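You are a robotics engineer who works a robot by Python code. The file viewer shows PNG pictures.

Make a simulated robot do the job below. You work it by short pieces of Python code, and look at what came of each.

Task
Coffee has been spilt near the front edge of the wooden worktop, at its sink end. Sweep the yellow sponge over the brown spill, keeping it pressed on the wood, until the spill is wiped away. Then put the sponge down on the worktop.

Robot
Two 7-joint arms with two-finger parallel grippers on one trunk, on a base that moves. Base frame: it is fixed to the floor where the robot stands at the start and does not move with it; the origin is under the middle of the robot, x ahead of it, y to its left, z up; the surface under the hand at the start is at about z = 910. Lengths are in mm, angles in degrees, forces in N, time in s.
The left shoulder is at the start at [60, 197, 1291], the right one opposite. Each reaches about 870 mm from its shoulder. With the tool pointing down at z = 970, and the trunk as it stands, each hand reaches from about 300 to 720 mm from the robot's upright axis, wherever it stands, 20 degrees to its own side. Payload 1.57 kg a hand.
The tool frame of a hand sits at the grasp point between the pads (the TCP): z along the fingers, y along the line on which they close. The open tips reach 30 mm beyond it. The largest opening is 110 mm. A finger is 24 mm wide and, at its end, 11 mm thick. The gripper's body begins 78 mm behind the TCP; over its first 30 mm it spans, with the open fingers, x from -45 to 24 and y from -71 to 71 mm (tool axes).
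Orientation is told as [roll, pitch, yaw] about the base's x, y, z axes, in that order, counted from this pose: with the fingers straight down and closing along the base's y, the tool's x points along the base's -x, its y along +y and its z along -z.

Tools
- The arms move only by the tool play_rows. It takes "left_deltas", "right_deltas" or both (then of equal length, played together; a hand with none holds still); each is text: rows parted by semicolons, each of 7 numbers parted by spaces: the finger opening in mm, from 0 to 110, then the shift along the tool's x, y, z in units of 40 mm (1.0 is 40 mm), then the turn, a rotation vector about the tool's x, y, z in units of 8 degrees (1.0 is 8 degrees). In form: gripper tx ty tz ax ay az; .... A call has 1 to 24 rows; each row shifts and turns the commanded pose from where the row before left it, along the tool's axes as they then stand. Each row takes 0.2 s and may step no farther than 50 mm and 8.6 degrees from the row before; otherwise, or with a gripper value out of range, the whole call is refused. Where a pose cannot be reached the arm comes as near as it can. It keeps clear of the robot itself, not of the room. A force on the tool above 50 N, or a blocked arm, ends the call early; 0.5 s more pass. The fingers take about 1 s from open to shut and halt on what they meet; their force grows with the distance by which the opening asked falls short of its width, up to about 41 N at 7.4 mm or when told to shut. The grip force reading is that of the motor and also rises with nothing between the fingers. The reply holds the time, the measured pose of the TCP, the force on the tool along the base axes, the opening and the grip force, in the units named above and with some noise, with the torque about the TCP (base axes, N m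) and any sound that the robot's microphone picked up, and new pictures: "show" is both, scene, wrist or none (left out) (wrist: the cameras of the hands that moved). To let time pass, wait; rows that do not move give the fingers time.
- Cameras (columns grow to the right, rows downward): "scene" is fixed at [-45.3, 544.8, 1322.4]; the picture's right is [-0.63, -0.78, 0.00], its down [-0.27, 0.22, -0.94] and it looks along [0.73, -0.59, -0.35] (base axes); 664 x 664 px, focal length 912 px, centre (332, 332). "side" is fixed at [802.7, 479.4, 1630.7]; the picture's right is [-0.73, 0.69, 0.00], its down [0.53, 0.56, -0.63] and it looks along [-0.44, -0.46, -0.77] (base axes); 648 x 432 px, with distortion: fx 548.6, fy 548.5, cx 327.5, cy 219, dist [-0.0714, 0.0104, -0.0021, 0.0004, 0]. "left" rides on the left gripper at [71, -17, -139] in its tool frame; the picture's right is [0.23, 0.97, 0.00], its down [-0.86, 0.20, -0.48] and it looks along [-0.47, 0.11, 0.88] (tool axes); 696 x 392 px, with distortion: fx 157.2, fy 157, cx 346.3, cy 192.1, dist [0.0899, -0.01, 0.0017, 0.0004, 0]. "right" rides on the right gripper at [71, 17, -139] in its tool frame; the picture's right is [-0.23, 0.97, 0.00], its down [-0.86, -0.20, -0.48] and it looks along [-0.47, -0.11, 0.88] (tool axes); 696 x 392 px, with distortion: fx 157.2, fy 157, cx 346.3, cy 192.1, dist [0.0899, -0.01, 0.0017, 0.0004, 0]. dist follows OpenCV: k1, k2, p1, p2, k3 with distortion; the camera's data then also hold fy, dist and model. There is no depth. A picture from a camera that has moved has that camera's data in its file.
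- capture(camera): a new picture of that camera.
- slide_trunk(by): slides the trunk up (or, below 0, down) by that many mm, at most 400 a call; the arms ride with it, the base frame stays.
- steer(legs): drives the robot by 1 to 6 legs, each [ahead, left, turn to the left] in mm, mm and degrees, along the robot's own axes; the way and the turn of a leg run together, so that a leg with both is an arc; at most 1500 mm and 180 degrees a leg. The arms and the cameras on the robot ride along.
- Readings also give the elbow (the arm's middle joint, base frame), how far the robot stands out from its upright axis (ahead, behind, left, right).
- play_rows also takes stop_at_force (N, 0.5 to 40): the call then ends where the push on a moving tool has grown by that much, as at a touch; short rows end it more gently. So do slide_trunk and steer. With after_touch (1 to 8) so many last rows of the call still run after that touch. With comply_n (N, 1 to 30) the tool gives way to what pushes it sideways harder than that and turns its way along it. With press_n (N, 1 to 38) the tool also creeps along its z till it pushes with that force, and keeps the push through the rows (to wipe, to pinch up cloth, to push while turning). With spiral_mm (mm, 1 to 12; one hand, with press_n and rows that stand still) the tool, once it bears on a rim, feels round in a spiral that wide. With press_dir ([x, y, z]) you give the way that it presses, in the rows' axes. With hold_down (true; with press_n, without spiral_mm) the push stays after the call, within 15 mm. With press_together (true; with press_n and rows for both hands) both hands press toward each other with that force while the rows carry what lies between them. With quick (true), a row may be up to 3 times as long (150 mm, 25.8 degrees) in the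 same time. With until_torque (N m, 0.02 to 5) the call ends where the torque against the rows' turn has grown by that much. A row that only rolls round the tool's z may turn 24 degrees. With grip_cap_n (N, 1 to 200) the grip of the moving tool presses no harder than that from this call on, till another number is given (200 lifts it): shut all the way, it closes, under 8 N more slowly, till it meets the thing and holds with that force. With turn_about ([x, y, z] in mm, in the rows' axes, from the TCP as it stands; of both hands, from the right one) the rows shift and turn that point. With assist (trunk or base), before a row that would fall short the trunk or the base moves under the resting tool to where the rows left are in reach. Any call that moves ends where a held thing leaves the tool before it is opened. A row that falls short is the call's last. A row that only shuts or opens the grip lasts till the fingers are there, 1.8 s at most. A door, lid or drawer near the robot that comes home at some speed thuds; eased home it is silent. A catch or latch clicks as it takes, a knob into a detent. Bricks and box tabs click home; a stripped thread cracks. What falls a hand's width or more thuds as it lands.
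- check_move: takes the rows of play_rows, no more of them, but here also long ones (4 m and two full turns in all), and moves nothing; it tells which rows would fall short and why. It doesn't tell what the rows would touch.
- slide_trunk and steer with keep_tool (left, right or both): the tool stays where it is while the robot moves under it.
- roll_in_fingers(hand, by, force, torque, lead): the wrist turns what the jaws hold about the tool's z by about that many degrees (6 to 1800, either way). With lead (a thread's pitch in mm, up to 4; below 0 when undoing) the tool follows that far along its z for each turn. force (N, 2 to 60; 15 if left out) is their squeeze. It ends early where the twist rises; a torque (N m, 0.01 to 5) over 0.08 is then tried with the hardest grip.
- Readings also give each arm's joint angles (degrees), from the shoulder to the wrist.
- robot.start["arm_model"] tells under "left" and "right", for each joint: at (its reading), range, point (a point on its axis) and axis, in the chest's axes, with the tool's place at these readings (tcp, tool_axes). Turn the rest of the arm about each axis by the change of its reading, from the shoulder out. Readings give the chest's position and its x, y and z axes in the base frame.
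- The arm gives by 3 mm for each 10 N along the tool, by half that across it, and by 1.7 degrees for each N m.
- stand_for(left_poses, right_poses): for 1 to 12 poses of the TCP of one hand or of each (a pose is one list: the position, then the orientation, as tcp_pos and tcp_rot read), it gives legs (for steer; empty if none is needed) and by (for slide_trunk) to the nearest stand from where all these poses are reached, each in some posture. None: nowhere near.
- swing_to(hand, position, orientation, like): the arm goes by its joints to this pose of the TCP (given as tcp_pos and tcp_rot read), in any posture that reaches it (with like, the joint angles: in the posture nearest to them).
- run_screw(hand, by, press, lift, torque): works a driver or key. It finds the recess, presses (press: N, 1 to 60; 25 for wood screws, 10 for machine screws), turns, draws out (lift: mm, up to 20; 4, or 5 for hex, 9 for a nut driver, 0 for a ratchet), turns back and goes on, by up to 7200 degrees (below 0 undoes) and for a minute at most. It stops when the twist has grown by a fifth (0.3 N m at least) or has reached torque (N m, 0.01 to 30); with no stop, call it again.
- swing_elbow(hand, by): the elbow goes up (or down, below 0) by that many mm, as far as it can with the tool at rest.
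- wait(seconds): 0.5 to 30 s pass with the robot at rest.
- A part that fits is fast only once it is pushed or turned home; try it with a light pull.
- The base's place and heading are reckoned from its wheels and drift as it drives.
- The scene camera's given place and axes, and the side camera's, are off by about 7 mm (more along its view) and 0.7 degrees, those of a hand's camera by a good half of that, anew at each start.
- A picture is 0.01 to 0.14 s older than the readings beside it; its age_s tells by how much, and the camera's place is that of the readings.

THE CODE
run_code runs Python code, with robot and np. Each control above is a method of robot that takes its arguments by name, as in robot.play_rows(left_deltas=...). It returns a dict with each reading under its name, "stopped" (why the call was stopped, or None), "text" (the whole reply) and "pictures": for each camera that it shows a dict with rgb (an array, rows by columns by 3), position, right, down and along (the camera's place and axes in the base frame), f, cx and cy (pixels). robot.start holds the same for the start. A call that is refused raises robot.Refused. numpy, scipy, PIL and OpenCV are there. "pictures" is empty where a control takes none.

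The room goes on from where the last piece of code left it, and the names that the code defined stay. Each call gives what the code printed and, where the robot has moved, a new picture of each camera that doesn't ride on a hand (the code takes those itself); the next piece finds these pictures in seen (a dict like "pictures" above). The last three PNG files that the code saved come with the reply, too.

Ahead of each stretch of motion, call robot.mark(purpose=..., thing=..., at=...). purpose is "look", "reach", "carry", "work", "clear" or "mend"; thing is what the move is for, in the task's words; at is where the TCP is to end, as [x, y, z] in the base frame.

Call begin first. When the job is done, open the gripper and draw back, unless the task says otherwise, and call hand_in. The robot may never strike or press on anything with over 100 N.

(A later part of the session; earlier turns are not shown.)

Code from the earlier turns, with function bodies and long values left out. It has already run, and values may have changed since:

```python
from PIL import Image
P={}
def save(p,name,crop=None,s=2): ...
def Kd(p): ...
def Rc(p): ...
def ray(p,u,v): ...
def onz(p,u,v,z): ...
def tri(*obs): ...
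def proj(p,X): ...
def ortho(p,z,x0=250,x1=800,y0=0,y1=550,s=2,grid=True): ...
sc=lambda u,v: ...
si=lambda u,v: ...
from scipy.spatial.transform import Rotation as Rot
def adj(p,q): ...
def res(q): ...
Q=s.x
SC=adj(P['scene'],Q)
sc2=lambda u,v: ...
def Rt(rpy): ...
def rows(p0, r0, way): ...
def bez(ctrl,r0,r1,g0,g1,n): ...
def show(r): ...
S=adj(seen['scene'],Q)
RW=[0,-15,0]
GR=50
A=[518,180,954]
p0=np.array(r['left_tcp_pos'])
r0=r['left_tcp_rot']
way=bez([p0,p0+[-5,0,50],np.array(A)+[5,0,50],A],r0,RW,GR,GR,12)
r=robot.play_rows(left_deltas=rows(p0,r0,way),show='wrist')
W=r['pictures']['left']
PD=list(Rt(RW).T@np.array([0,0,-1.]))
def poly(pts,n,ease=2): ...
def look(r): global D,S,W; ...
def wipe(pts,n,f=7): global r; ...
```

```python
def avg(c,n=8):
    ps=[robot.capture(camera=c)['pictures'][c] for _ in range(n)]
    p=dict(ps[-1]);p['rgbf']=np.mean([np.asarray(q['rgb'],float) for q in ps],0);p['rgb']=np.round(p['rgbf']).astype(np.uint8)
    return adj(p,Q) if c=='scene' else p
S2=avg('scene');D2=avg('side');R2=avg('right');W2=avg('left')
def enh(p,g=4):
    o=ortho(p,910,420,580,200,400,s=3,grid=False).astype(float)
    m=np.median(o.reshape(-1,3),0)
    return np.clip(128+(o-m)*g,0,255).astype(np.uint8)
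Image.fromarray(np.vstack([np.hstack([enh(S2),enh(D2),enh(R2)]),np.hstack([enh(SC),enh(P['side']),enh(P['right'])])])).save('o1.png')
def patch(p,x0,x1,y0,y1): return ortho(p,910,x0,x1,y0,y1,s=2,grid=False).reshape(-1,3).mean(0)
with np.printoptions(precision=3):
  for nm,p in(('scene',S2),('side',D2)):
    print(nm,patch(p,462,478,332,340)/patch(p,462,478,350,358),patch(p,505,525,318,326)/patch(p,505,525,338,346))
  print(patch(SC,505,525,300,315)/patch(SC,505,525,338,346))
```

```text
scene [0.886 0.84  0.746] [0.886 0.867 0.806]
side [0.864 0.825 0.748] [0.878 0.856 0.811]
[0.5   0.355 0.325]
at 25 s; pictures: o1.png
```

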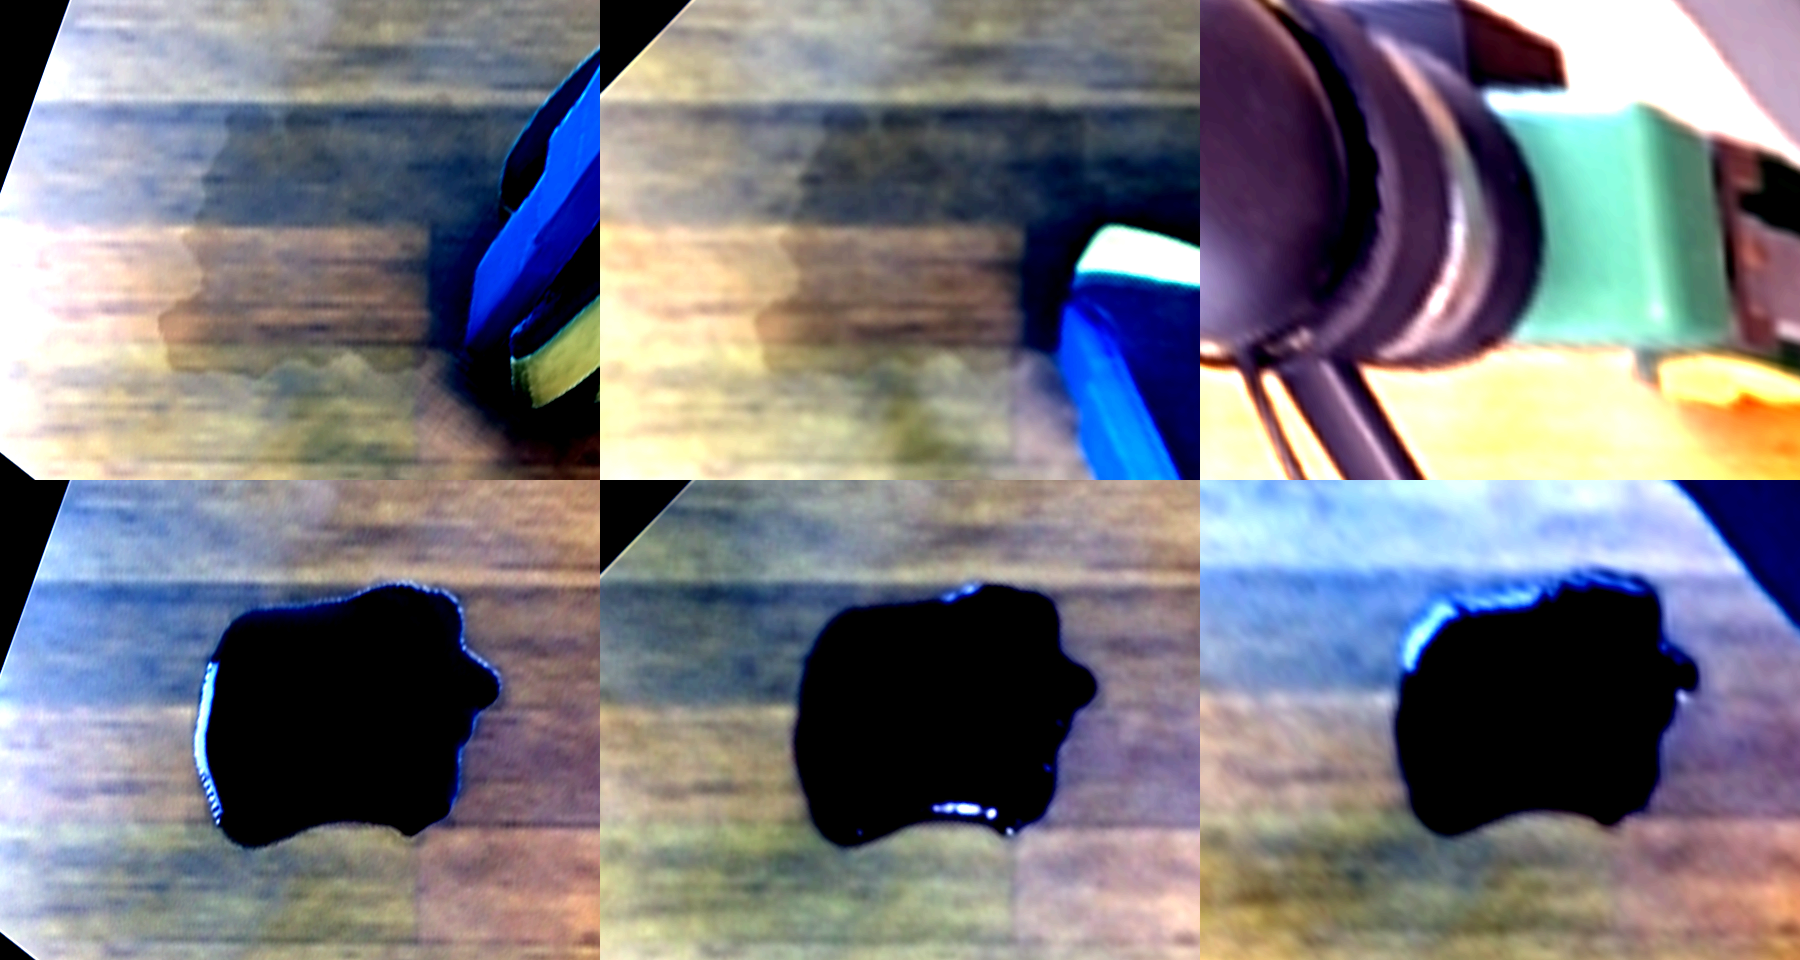

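```python
p0=np.array(r['left_tcp_pos'])
robot.mark(purpose='mend',thing='yellow sponge',at=[float(p0[0]),float(p0[1])-3,955])
way=[(p0+[0,dy,dz],RW,g) for dy,dz,g in[(1,4,50),(2,7,58),(2,9,66),(2,10,74),(2,11,82),(2,12,90),(2,13,100),(2,14,110),(2,15,110)]]
r=robot.play_rows(left_deltas=rows(p0,RW,way),show='wrist');show(r)
look(r)
Image.fromarray(np.hstack([ortho(p,941,400,560,120,300,s=3) for p in(S,D,W)])).save('o1.png')
```

```text
stopped
 None
 clock=26.5
 left_tcp_pos=[464.0, 211.0, 955.7]
 left_tcp_rot=[0.0, -15.1, -0.3]
 left_wrist_force=[-1.2, -0.2, 0.1]
 left_ft_torque=[-0.01, 0.0, -0.01]
 left_finger_gap=109.8
 left_grip_force=0.1
 left_joint angles=[3.0, 44.6, 0.8, 124.0, -2.4, -3.8, -0.4]
 chest position=[1.5, 1.3, 1291.6]
at 27 s; pictures: scene, side, l.png, sc.png, o1.png
```

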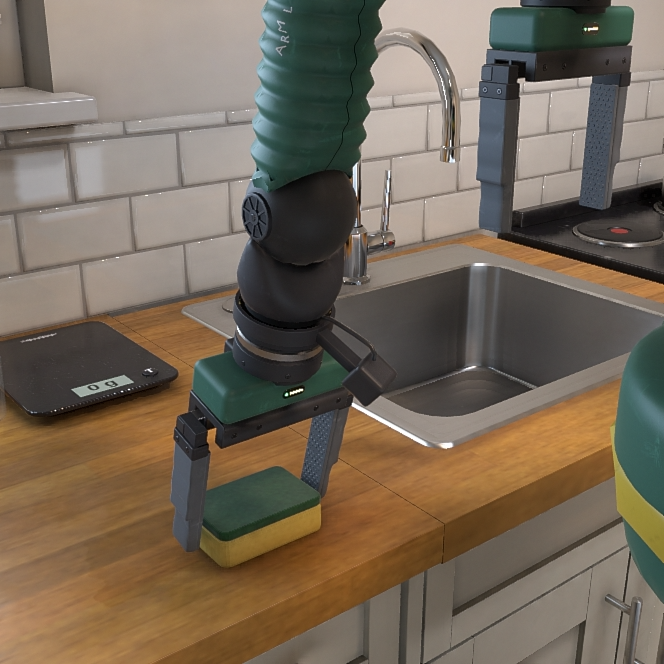

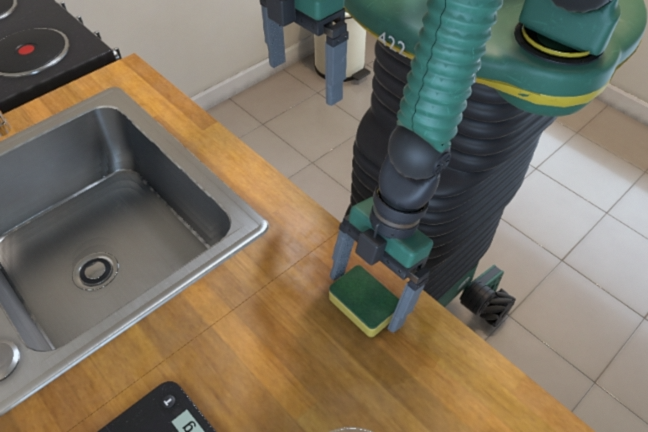

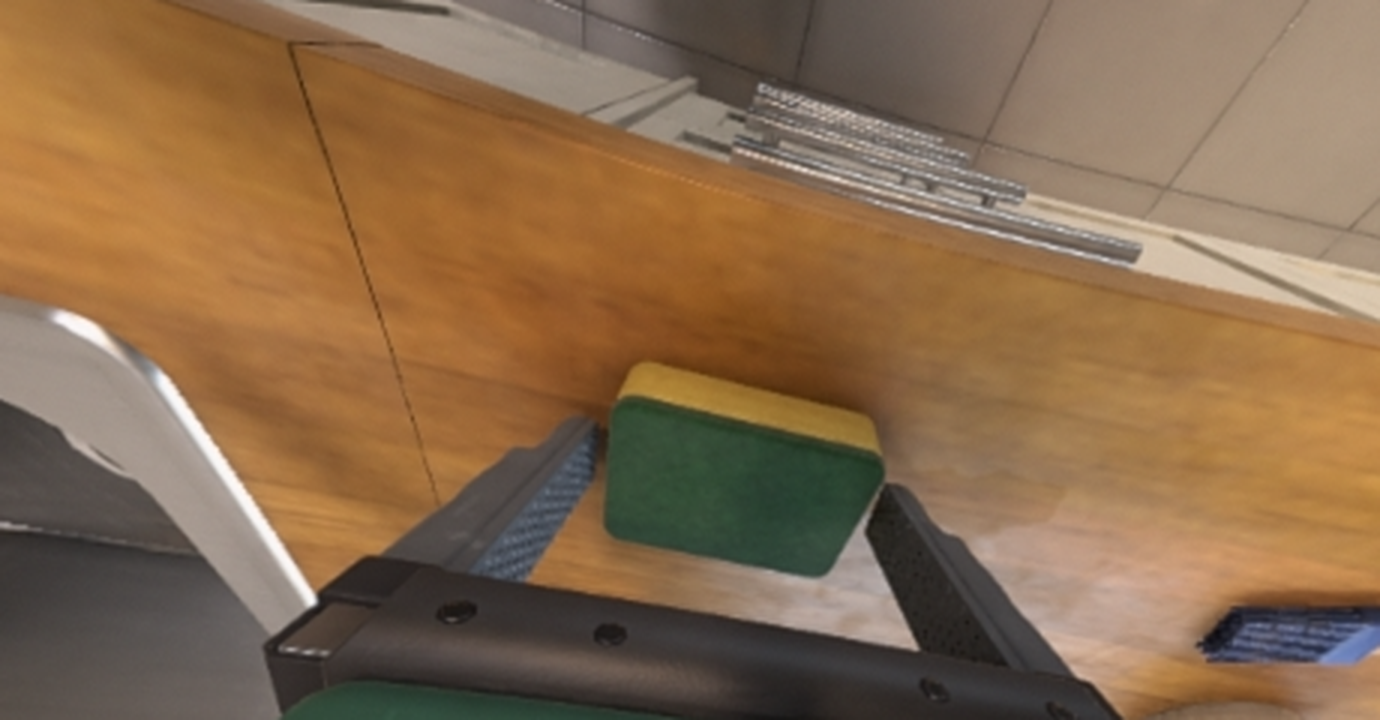

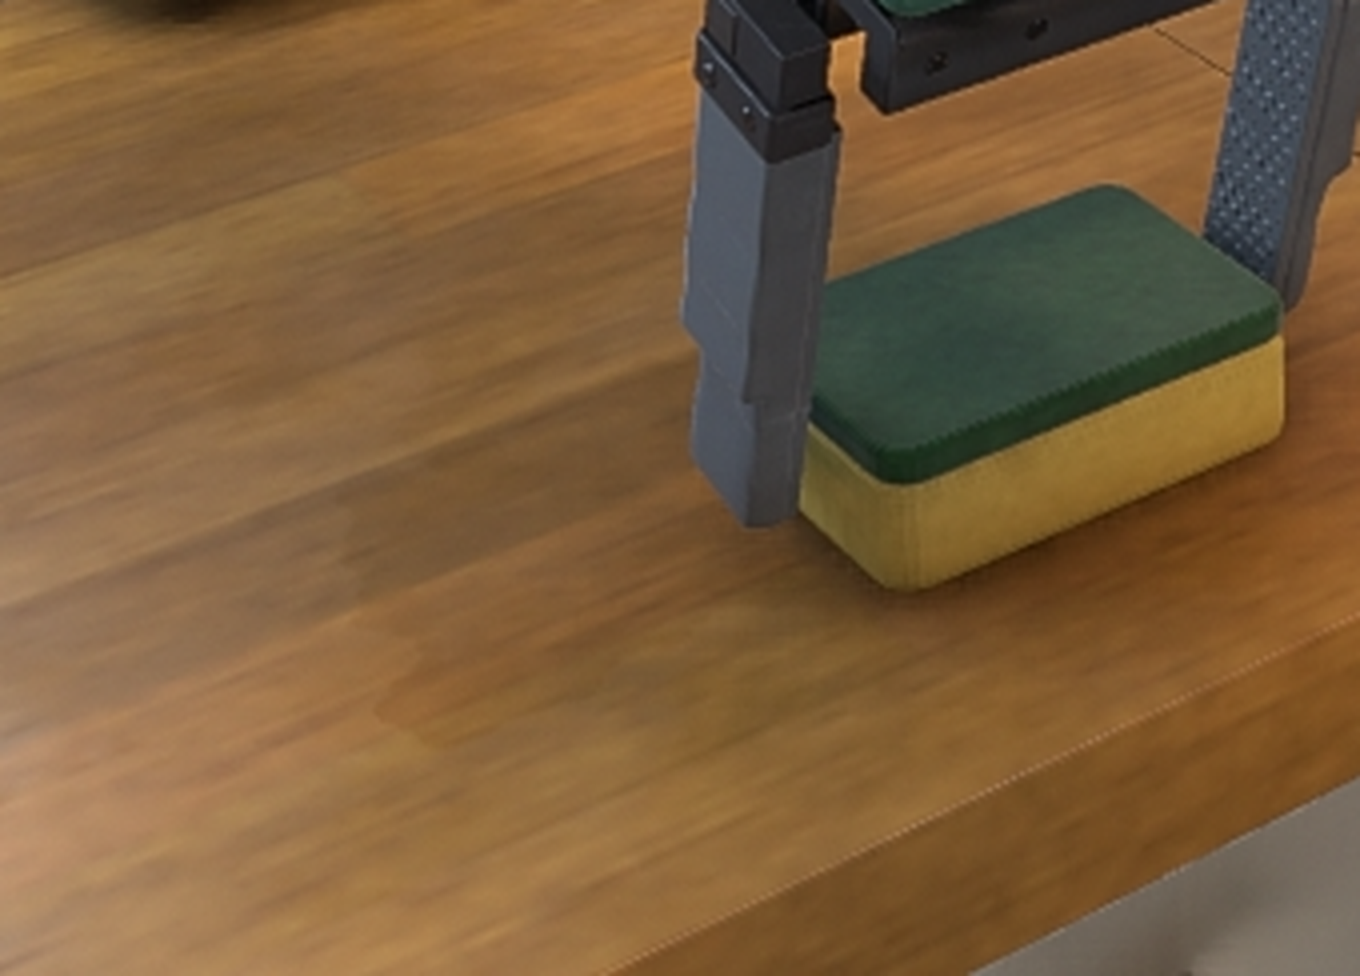

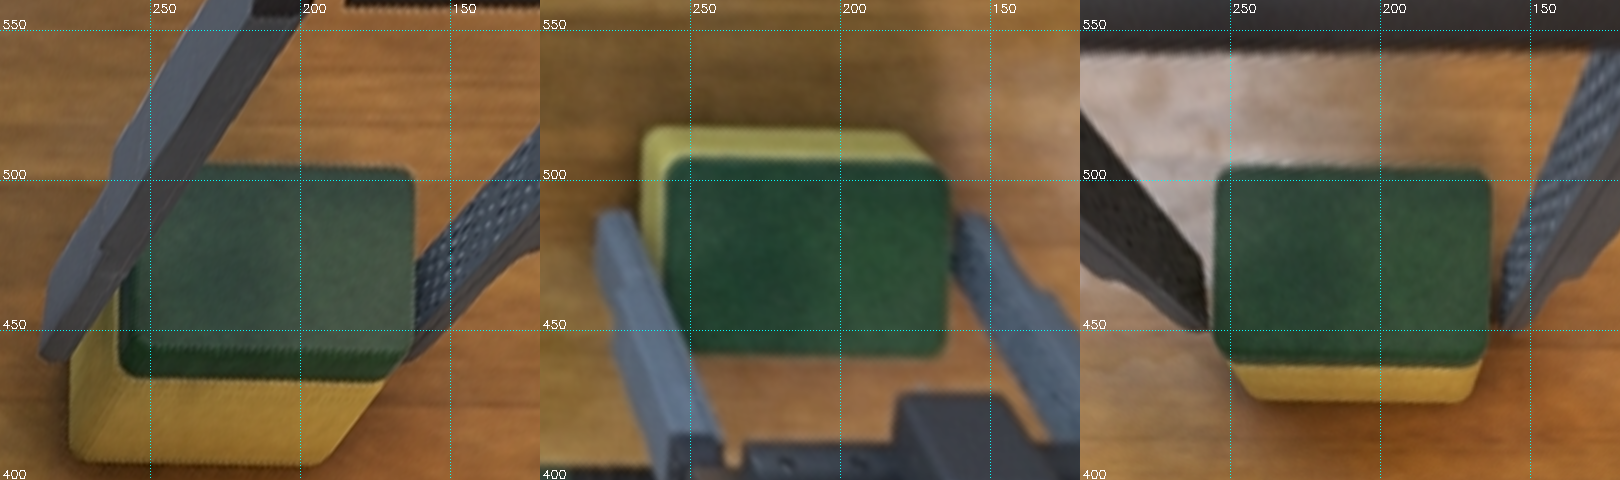

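```python
from scipy.spatial.transform import Slerp
p0=np.array(r['left_tcp_pos']);r0=r['left_tcp_rot']
RW=[0,0,-90.5];G=np.array([473,209,951.5]);GR=43
sl=Slerp([0,1],Rot.from_euler('xyz',[r0,RW],degrees=True))
zs=[962,973,982,986,987,987,987,987,987,987,986,984,980,974,967,960,955,952.5,951.5]
w=np.array([0,0,2,5,7.5,8,8,8,8,8,8,8,8,6.5,4,2,0,0,0]);ss=np.cumsum(w)/w.sum()
gs=[110]*11+[106,102,98,94,90,86,82,78]
way=[(np.r_[(p0+(G-p0)*s)[:2],z],sl(min(s,1)).as_euler('xyz',degrees=True),g) for z,s,g in zip(zs,ss,gs)]
way+=[(G,RW,GR)]
txt=rows(p0,r0,way);c=robot.check_move(left_deltas=txt)['text'];print(c)
if 'every row' in c:
    robot.mark(purpose='mend',thing='yellow sponge',at=[float(v) for v in G])
    r=robot.play_rows(left_deltas=txt,show='wrist');show(r);look(r)
```

```text
every row is in reach
stopped
 None
 clock=33.1
 left_tcp_pos=[474.7, 207.5, 951.3]
 left_tcp_rot=[-0.2, 0.1, -90.6]
 left_wrist_force=[0.4, 0.7, 1.6]
 left_ft_torque=[-0.03, -0.01, 0.02]
 left_finger_gap=44.3
 left_grip_force=7.3
 left_joint angles=[19.6, 52.1, 22.3, 107.7, -39.6, 28.3, -60.0]
 chest position=[1.5, 1.4, 1291.6]
at 33 s; pictures: scene, side, l.png, sc.png, o1.png
```

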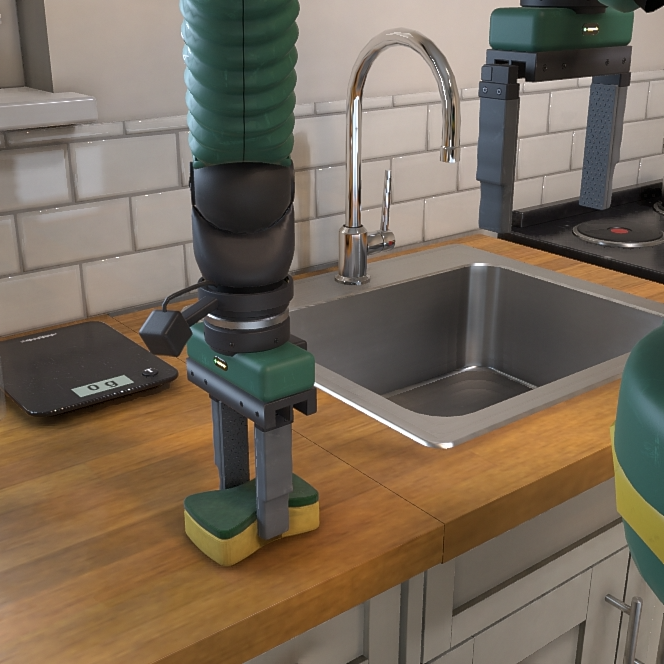

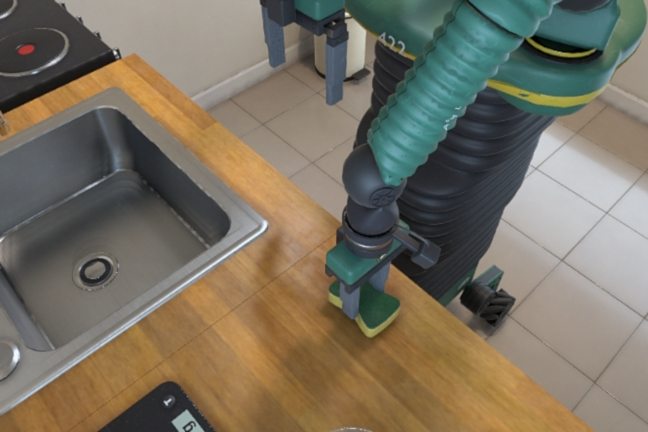

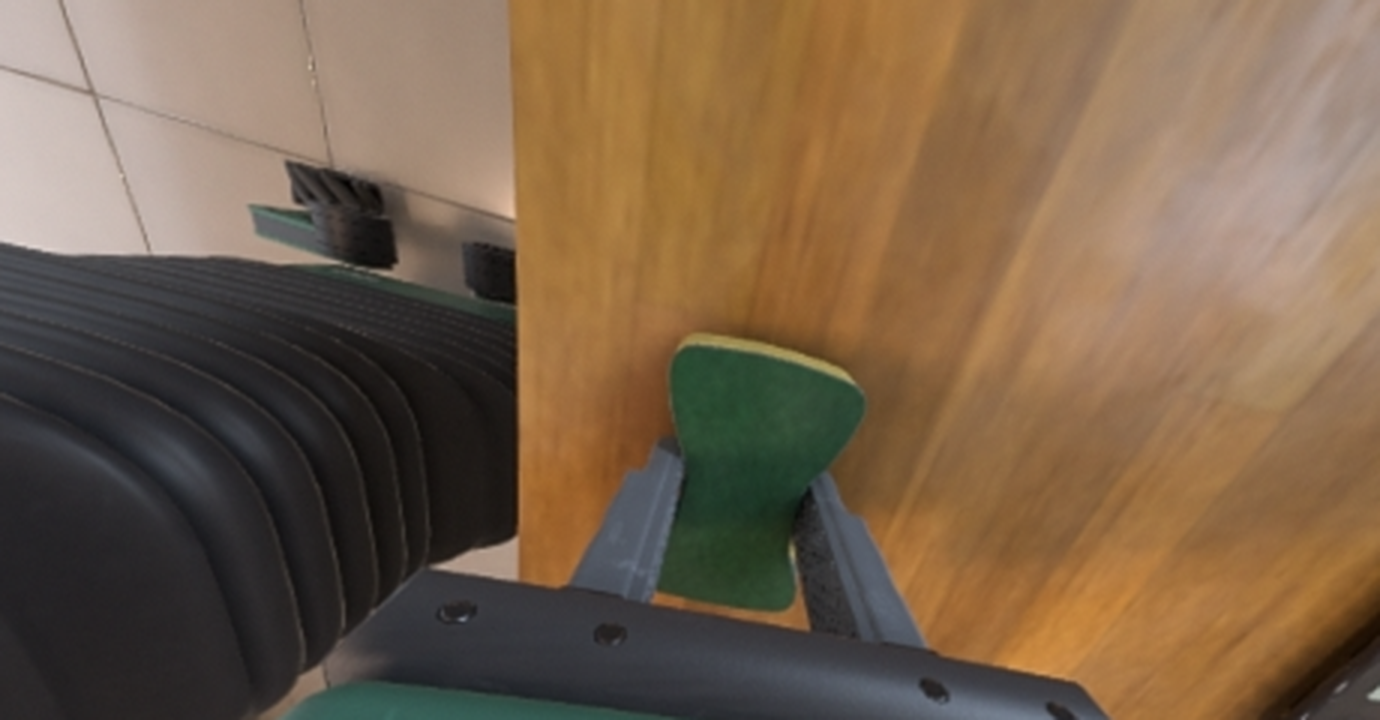

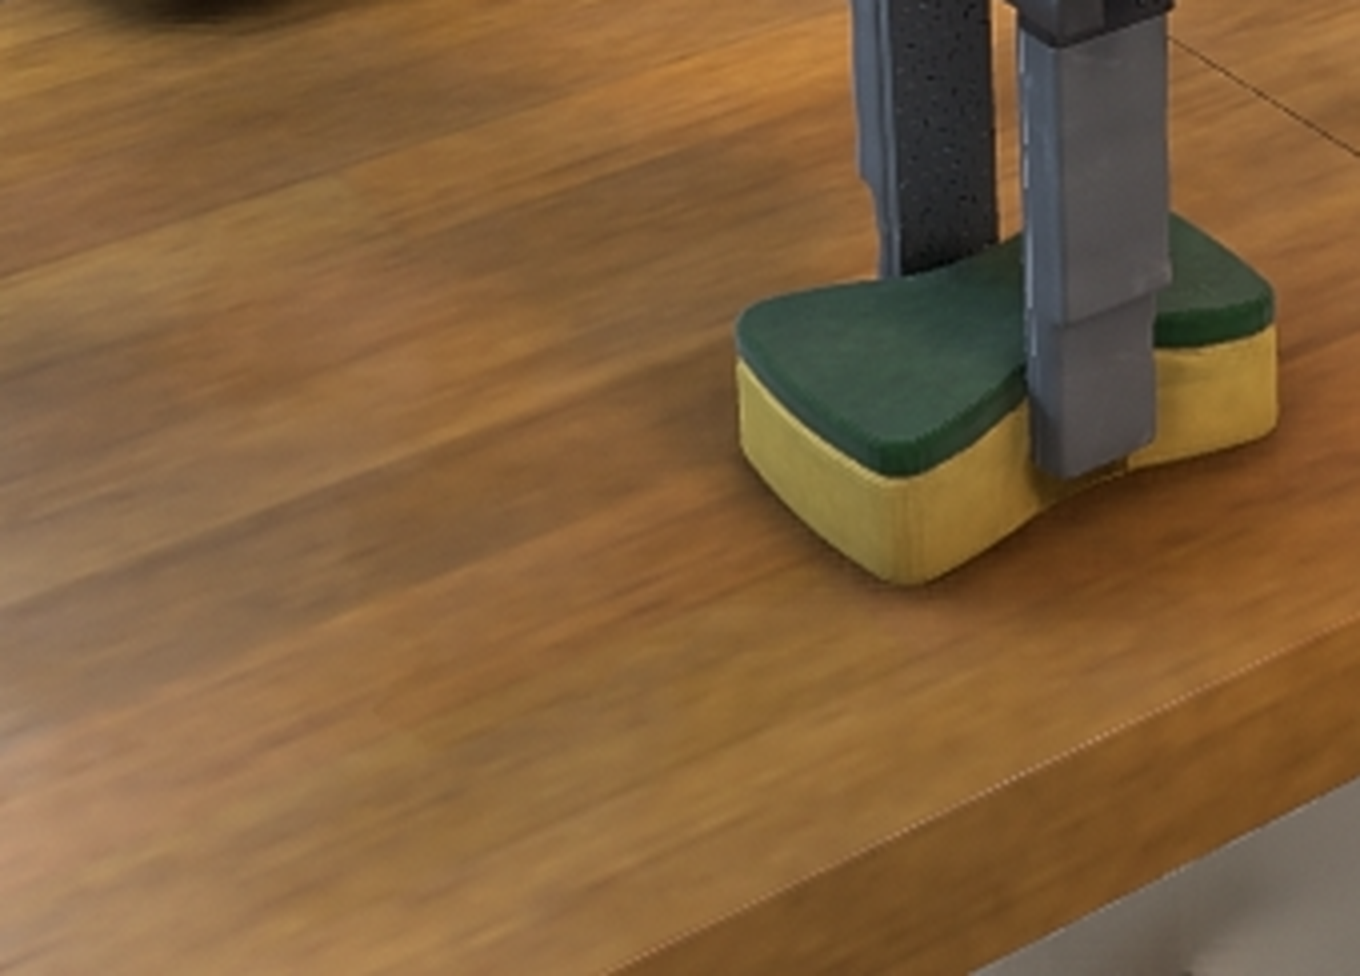

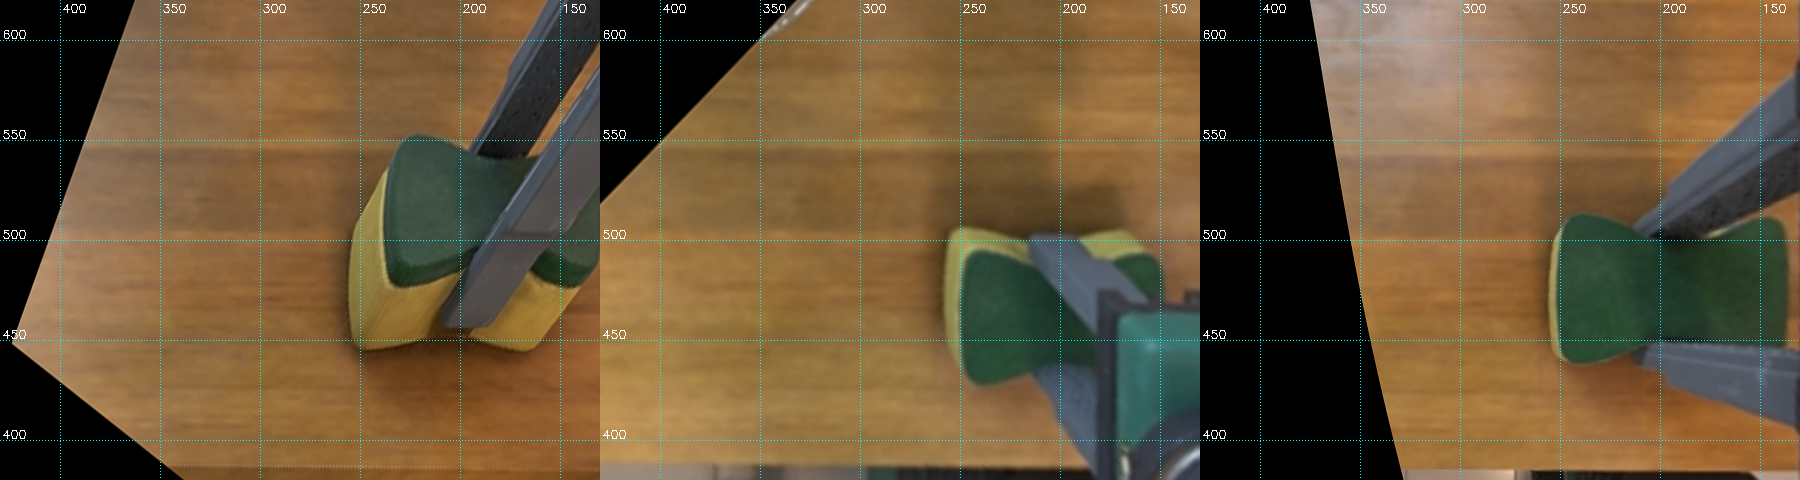

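```python
S3=avg('scene');D3=avg('side');W3=avg('left')
Image.fromarray(np.vstack([np.hstack([enh(S3),enh(D3),enh(W3)]),np.hstack([enh(S2),enh(D2),enh(W2,2)])])).save('o1.png')
with np.printoptions(precision=3):
  for nm,p in(('scene',S3),('side',D3)):
    print(nm,patch(p,462,478,332,340)/patch(p,462,478,350,358),patch(p,505,525,318,326)/patch(p,505,525,338,346))
p0=np.array(r['left_tcp_pos'])
for x in (620,640,650,660):
    print(x,robot.check_move(left_deltas=rows(p0,RW,[([x,170,980],[0,0,-81],GR),([x,170,945],[0,0,-81],GR)]))['text'])
```

```text
scene [0.941 0.902 0.802] [0.937 0.906 0.848]
side [0.948 0.918 0.88 ] [0.938 0.904 0.855]
620 every row is in reach
640 every row is in reach
650 every row is in reach
660 every row is in reach
at 33 s; pictures: scene, side, o1.png
```

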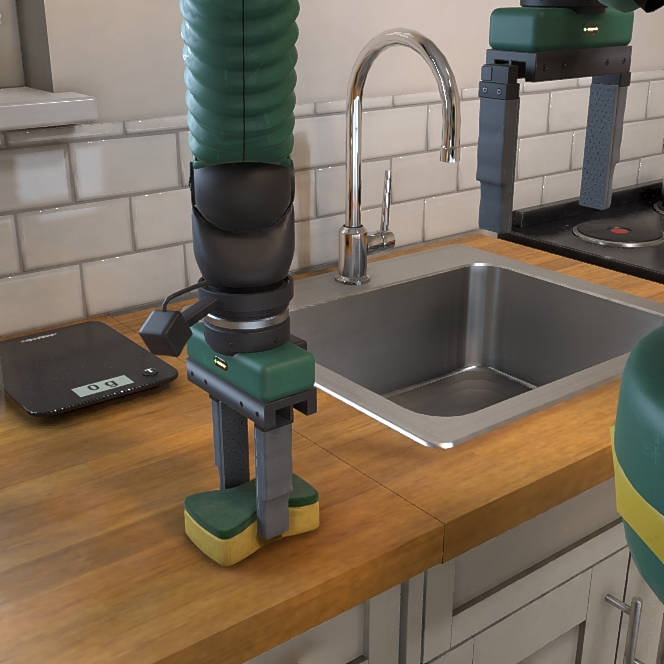

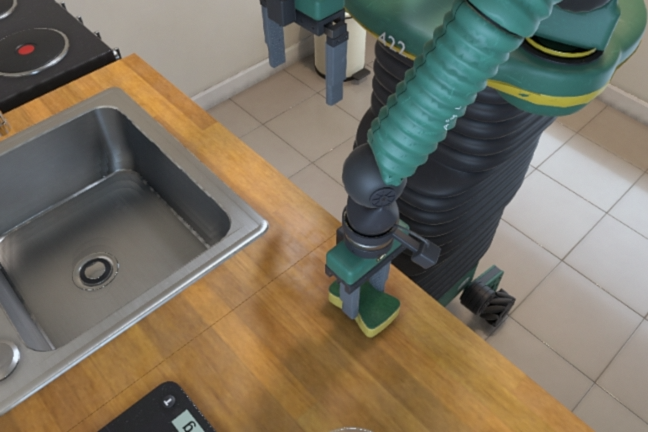

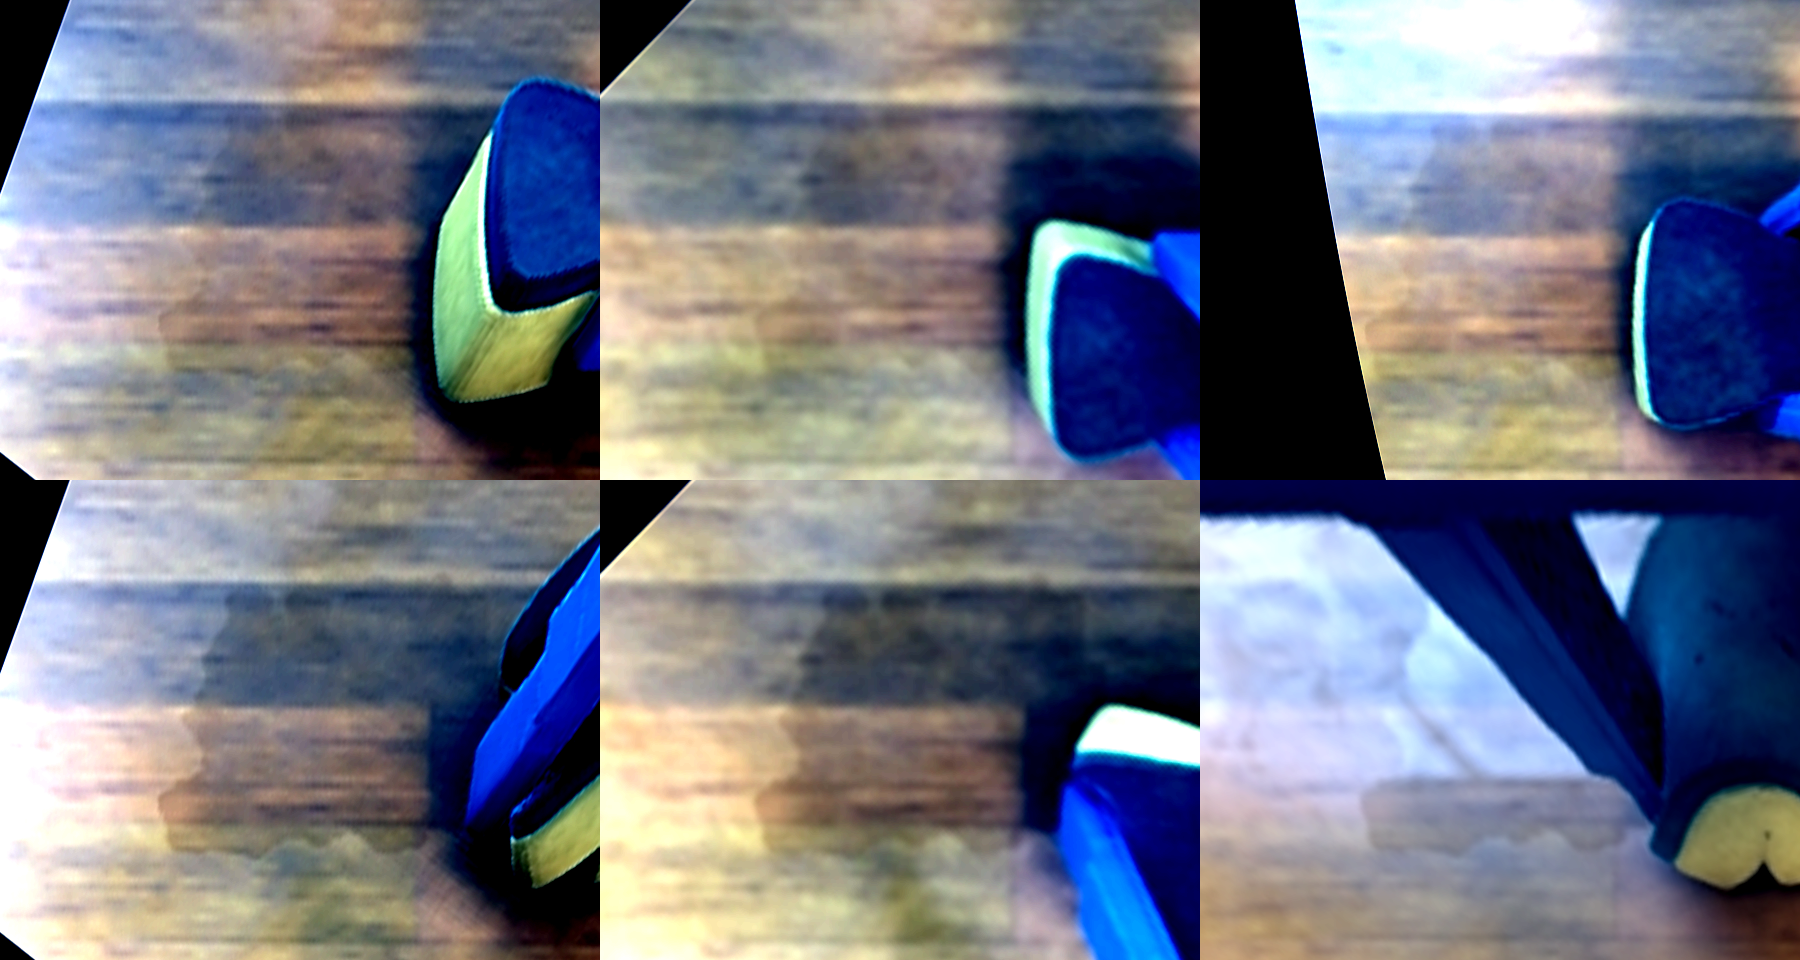

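```python
PD=[0,0,1]
wipe([(476,240),(476,330),(481,344),(492,351)],19,f=5)
look(r)
```

```text
every row is in reach
stopped
 None
 clock=37.4
 left_tcp_pos=[489.3, 350.4, 947.4]
 left_tcp_rot=[-0.4, -0.1, -90.5]
 left_wrist_force=[-3.5, -1.6, 5.1]
 left_ft_torque=[-0.05, 0.12, 0.0]
 left_finger_gap=44.3
 left_grip_force=7.4
 left_joint angles=[38.5, 57.7, 25.2, 96.3, -38.7, 35.4, -81.6]
 chest position=[-0.3, -0.2, 1289.4]
at 37 s; pictures: scene, side, l.png, sc.png, o1.png
```

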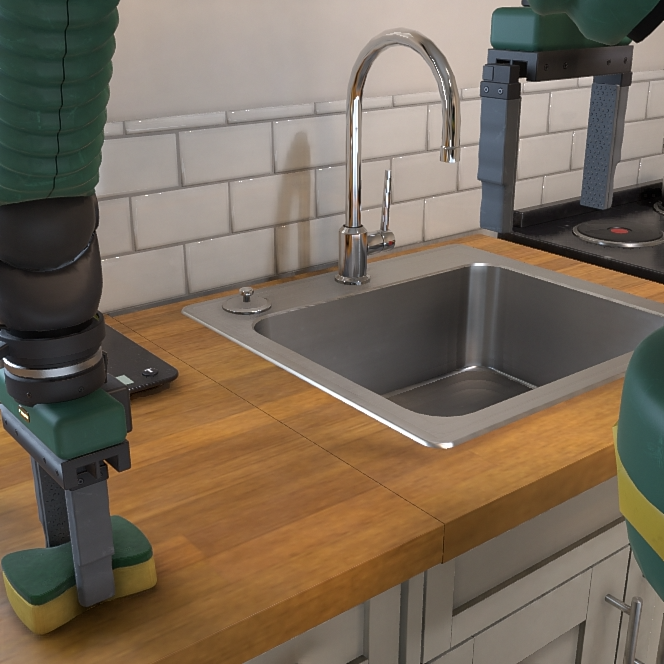

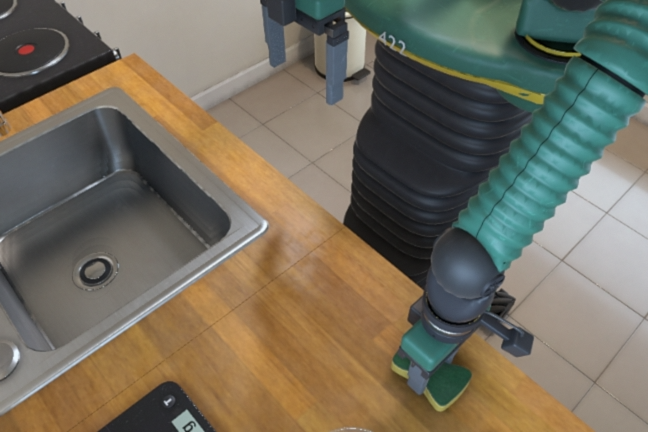

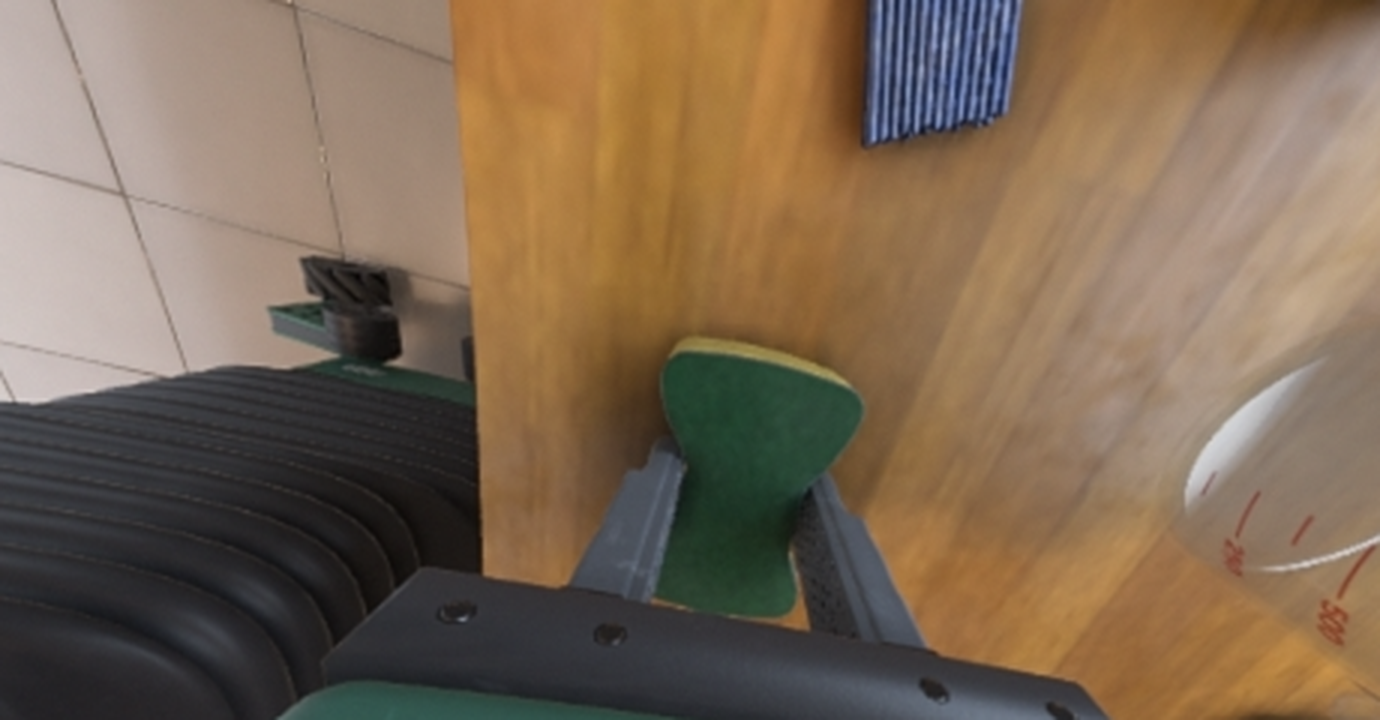

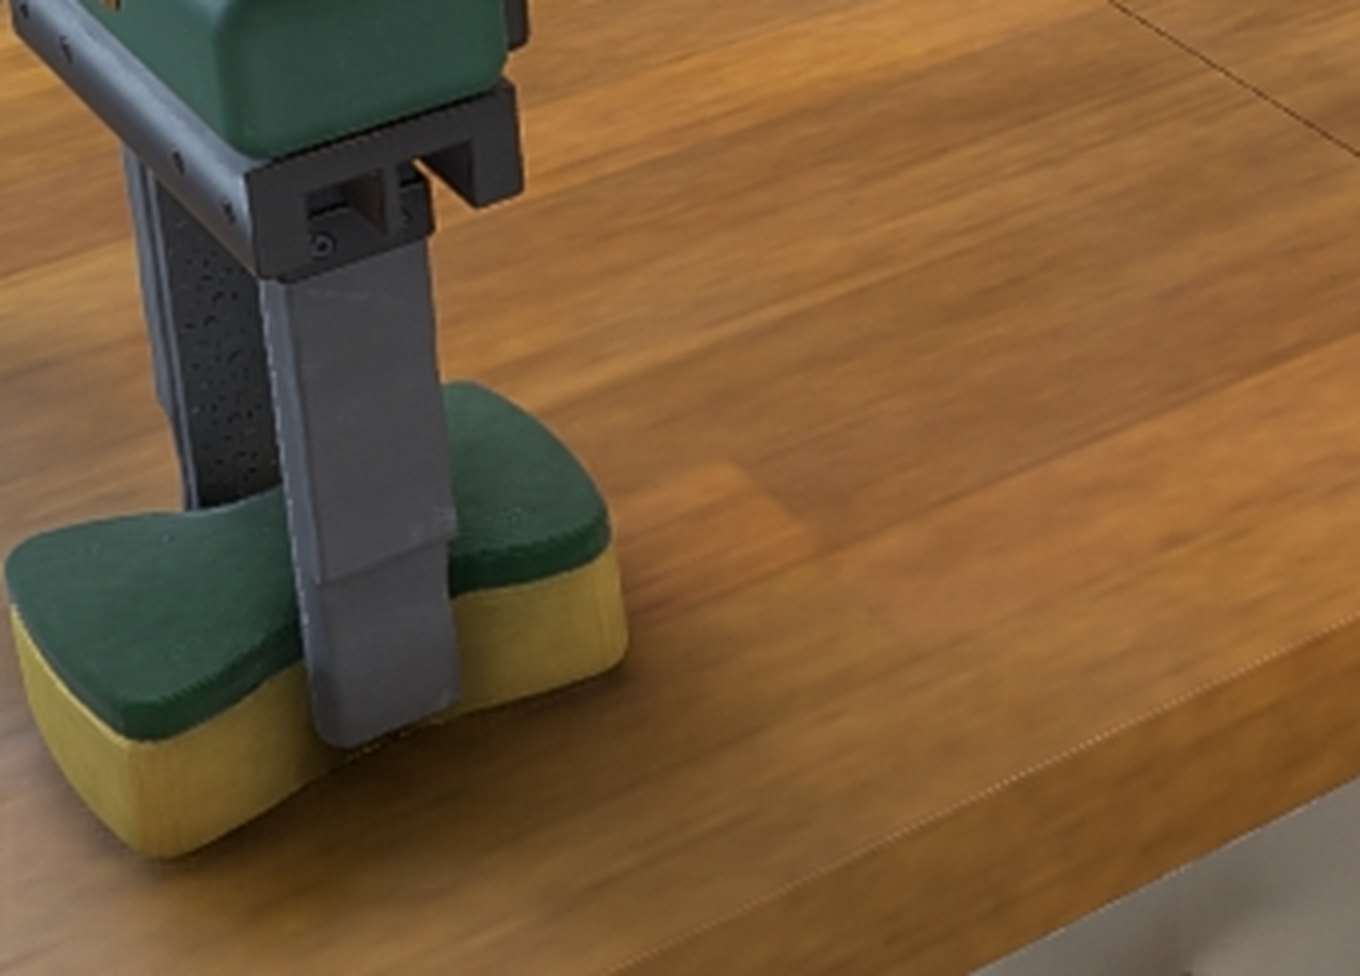

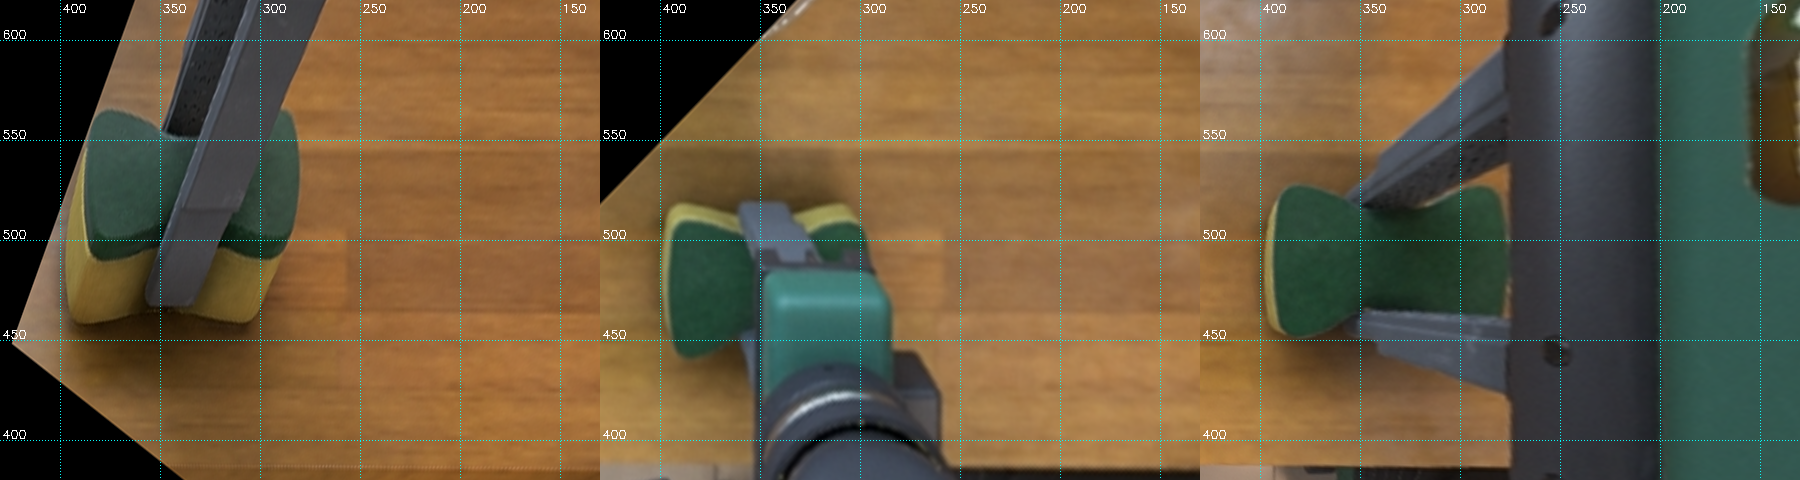

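```python
wipe([(508,351),(520,343),(525,328),(525,195)],20,f=5)
look(r)
S4=avg('scene');D4=avg('side');W4=avg('left')
Image.fromarray(np.vstack([np.hstack([enh(S4),enh(D4),enh(W4)]),np.hstack([enh(S3),enh(D3),enh(W3)])])).save('o1.png')
```

```text
every row is in reach
stopped
 None
 clock=41.9
 left_tcp_pos=[527.7, 199.2, 948.1]
 left_tcp_rot=[0.1, 0.3, -90.4]
 left_wrist_force=[-0.8, 2.9, 5.9]
 left_ft_torque=[0.05, 0.0, 0.01]
 left_finger_gap=44.3
 left_grip_force=7.5
 left_joint angles=[17.5, 58.3, 23.9, 93.9, -36.7, 35.7, -63.7]
 chest position=[3.4, 1.7, 1289.4]
at 42 s; pictures: scene, side, l.png, sc.png, o1.png
```

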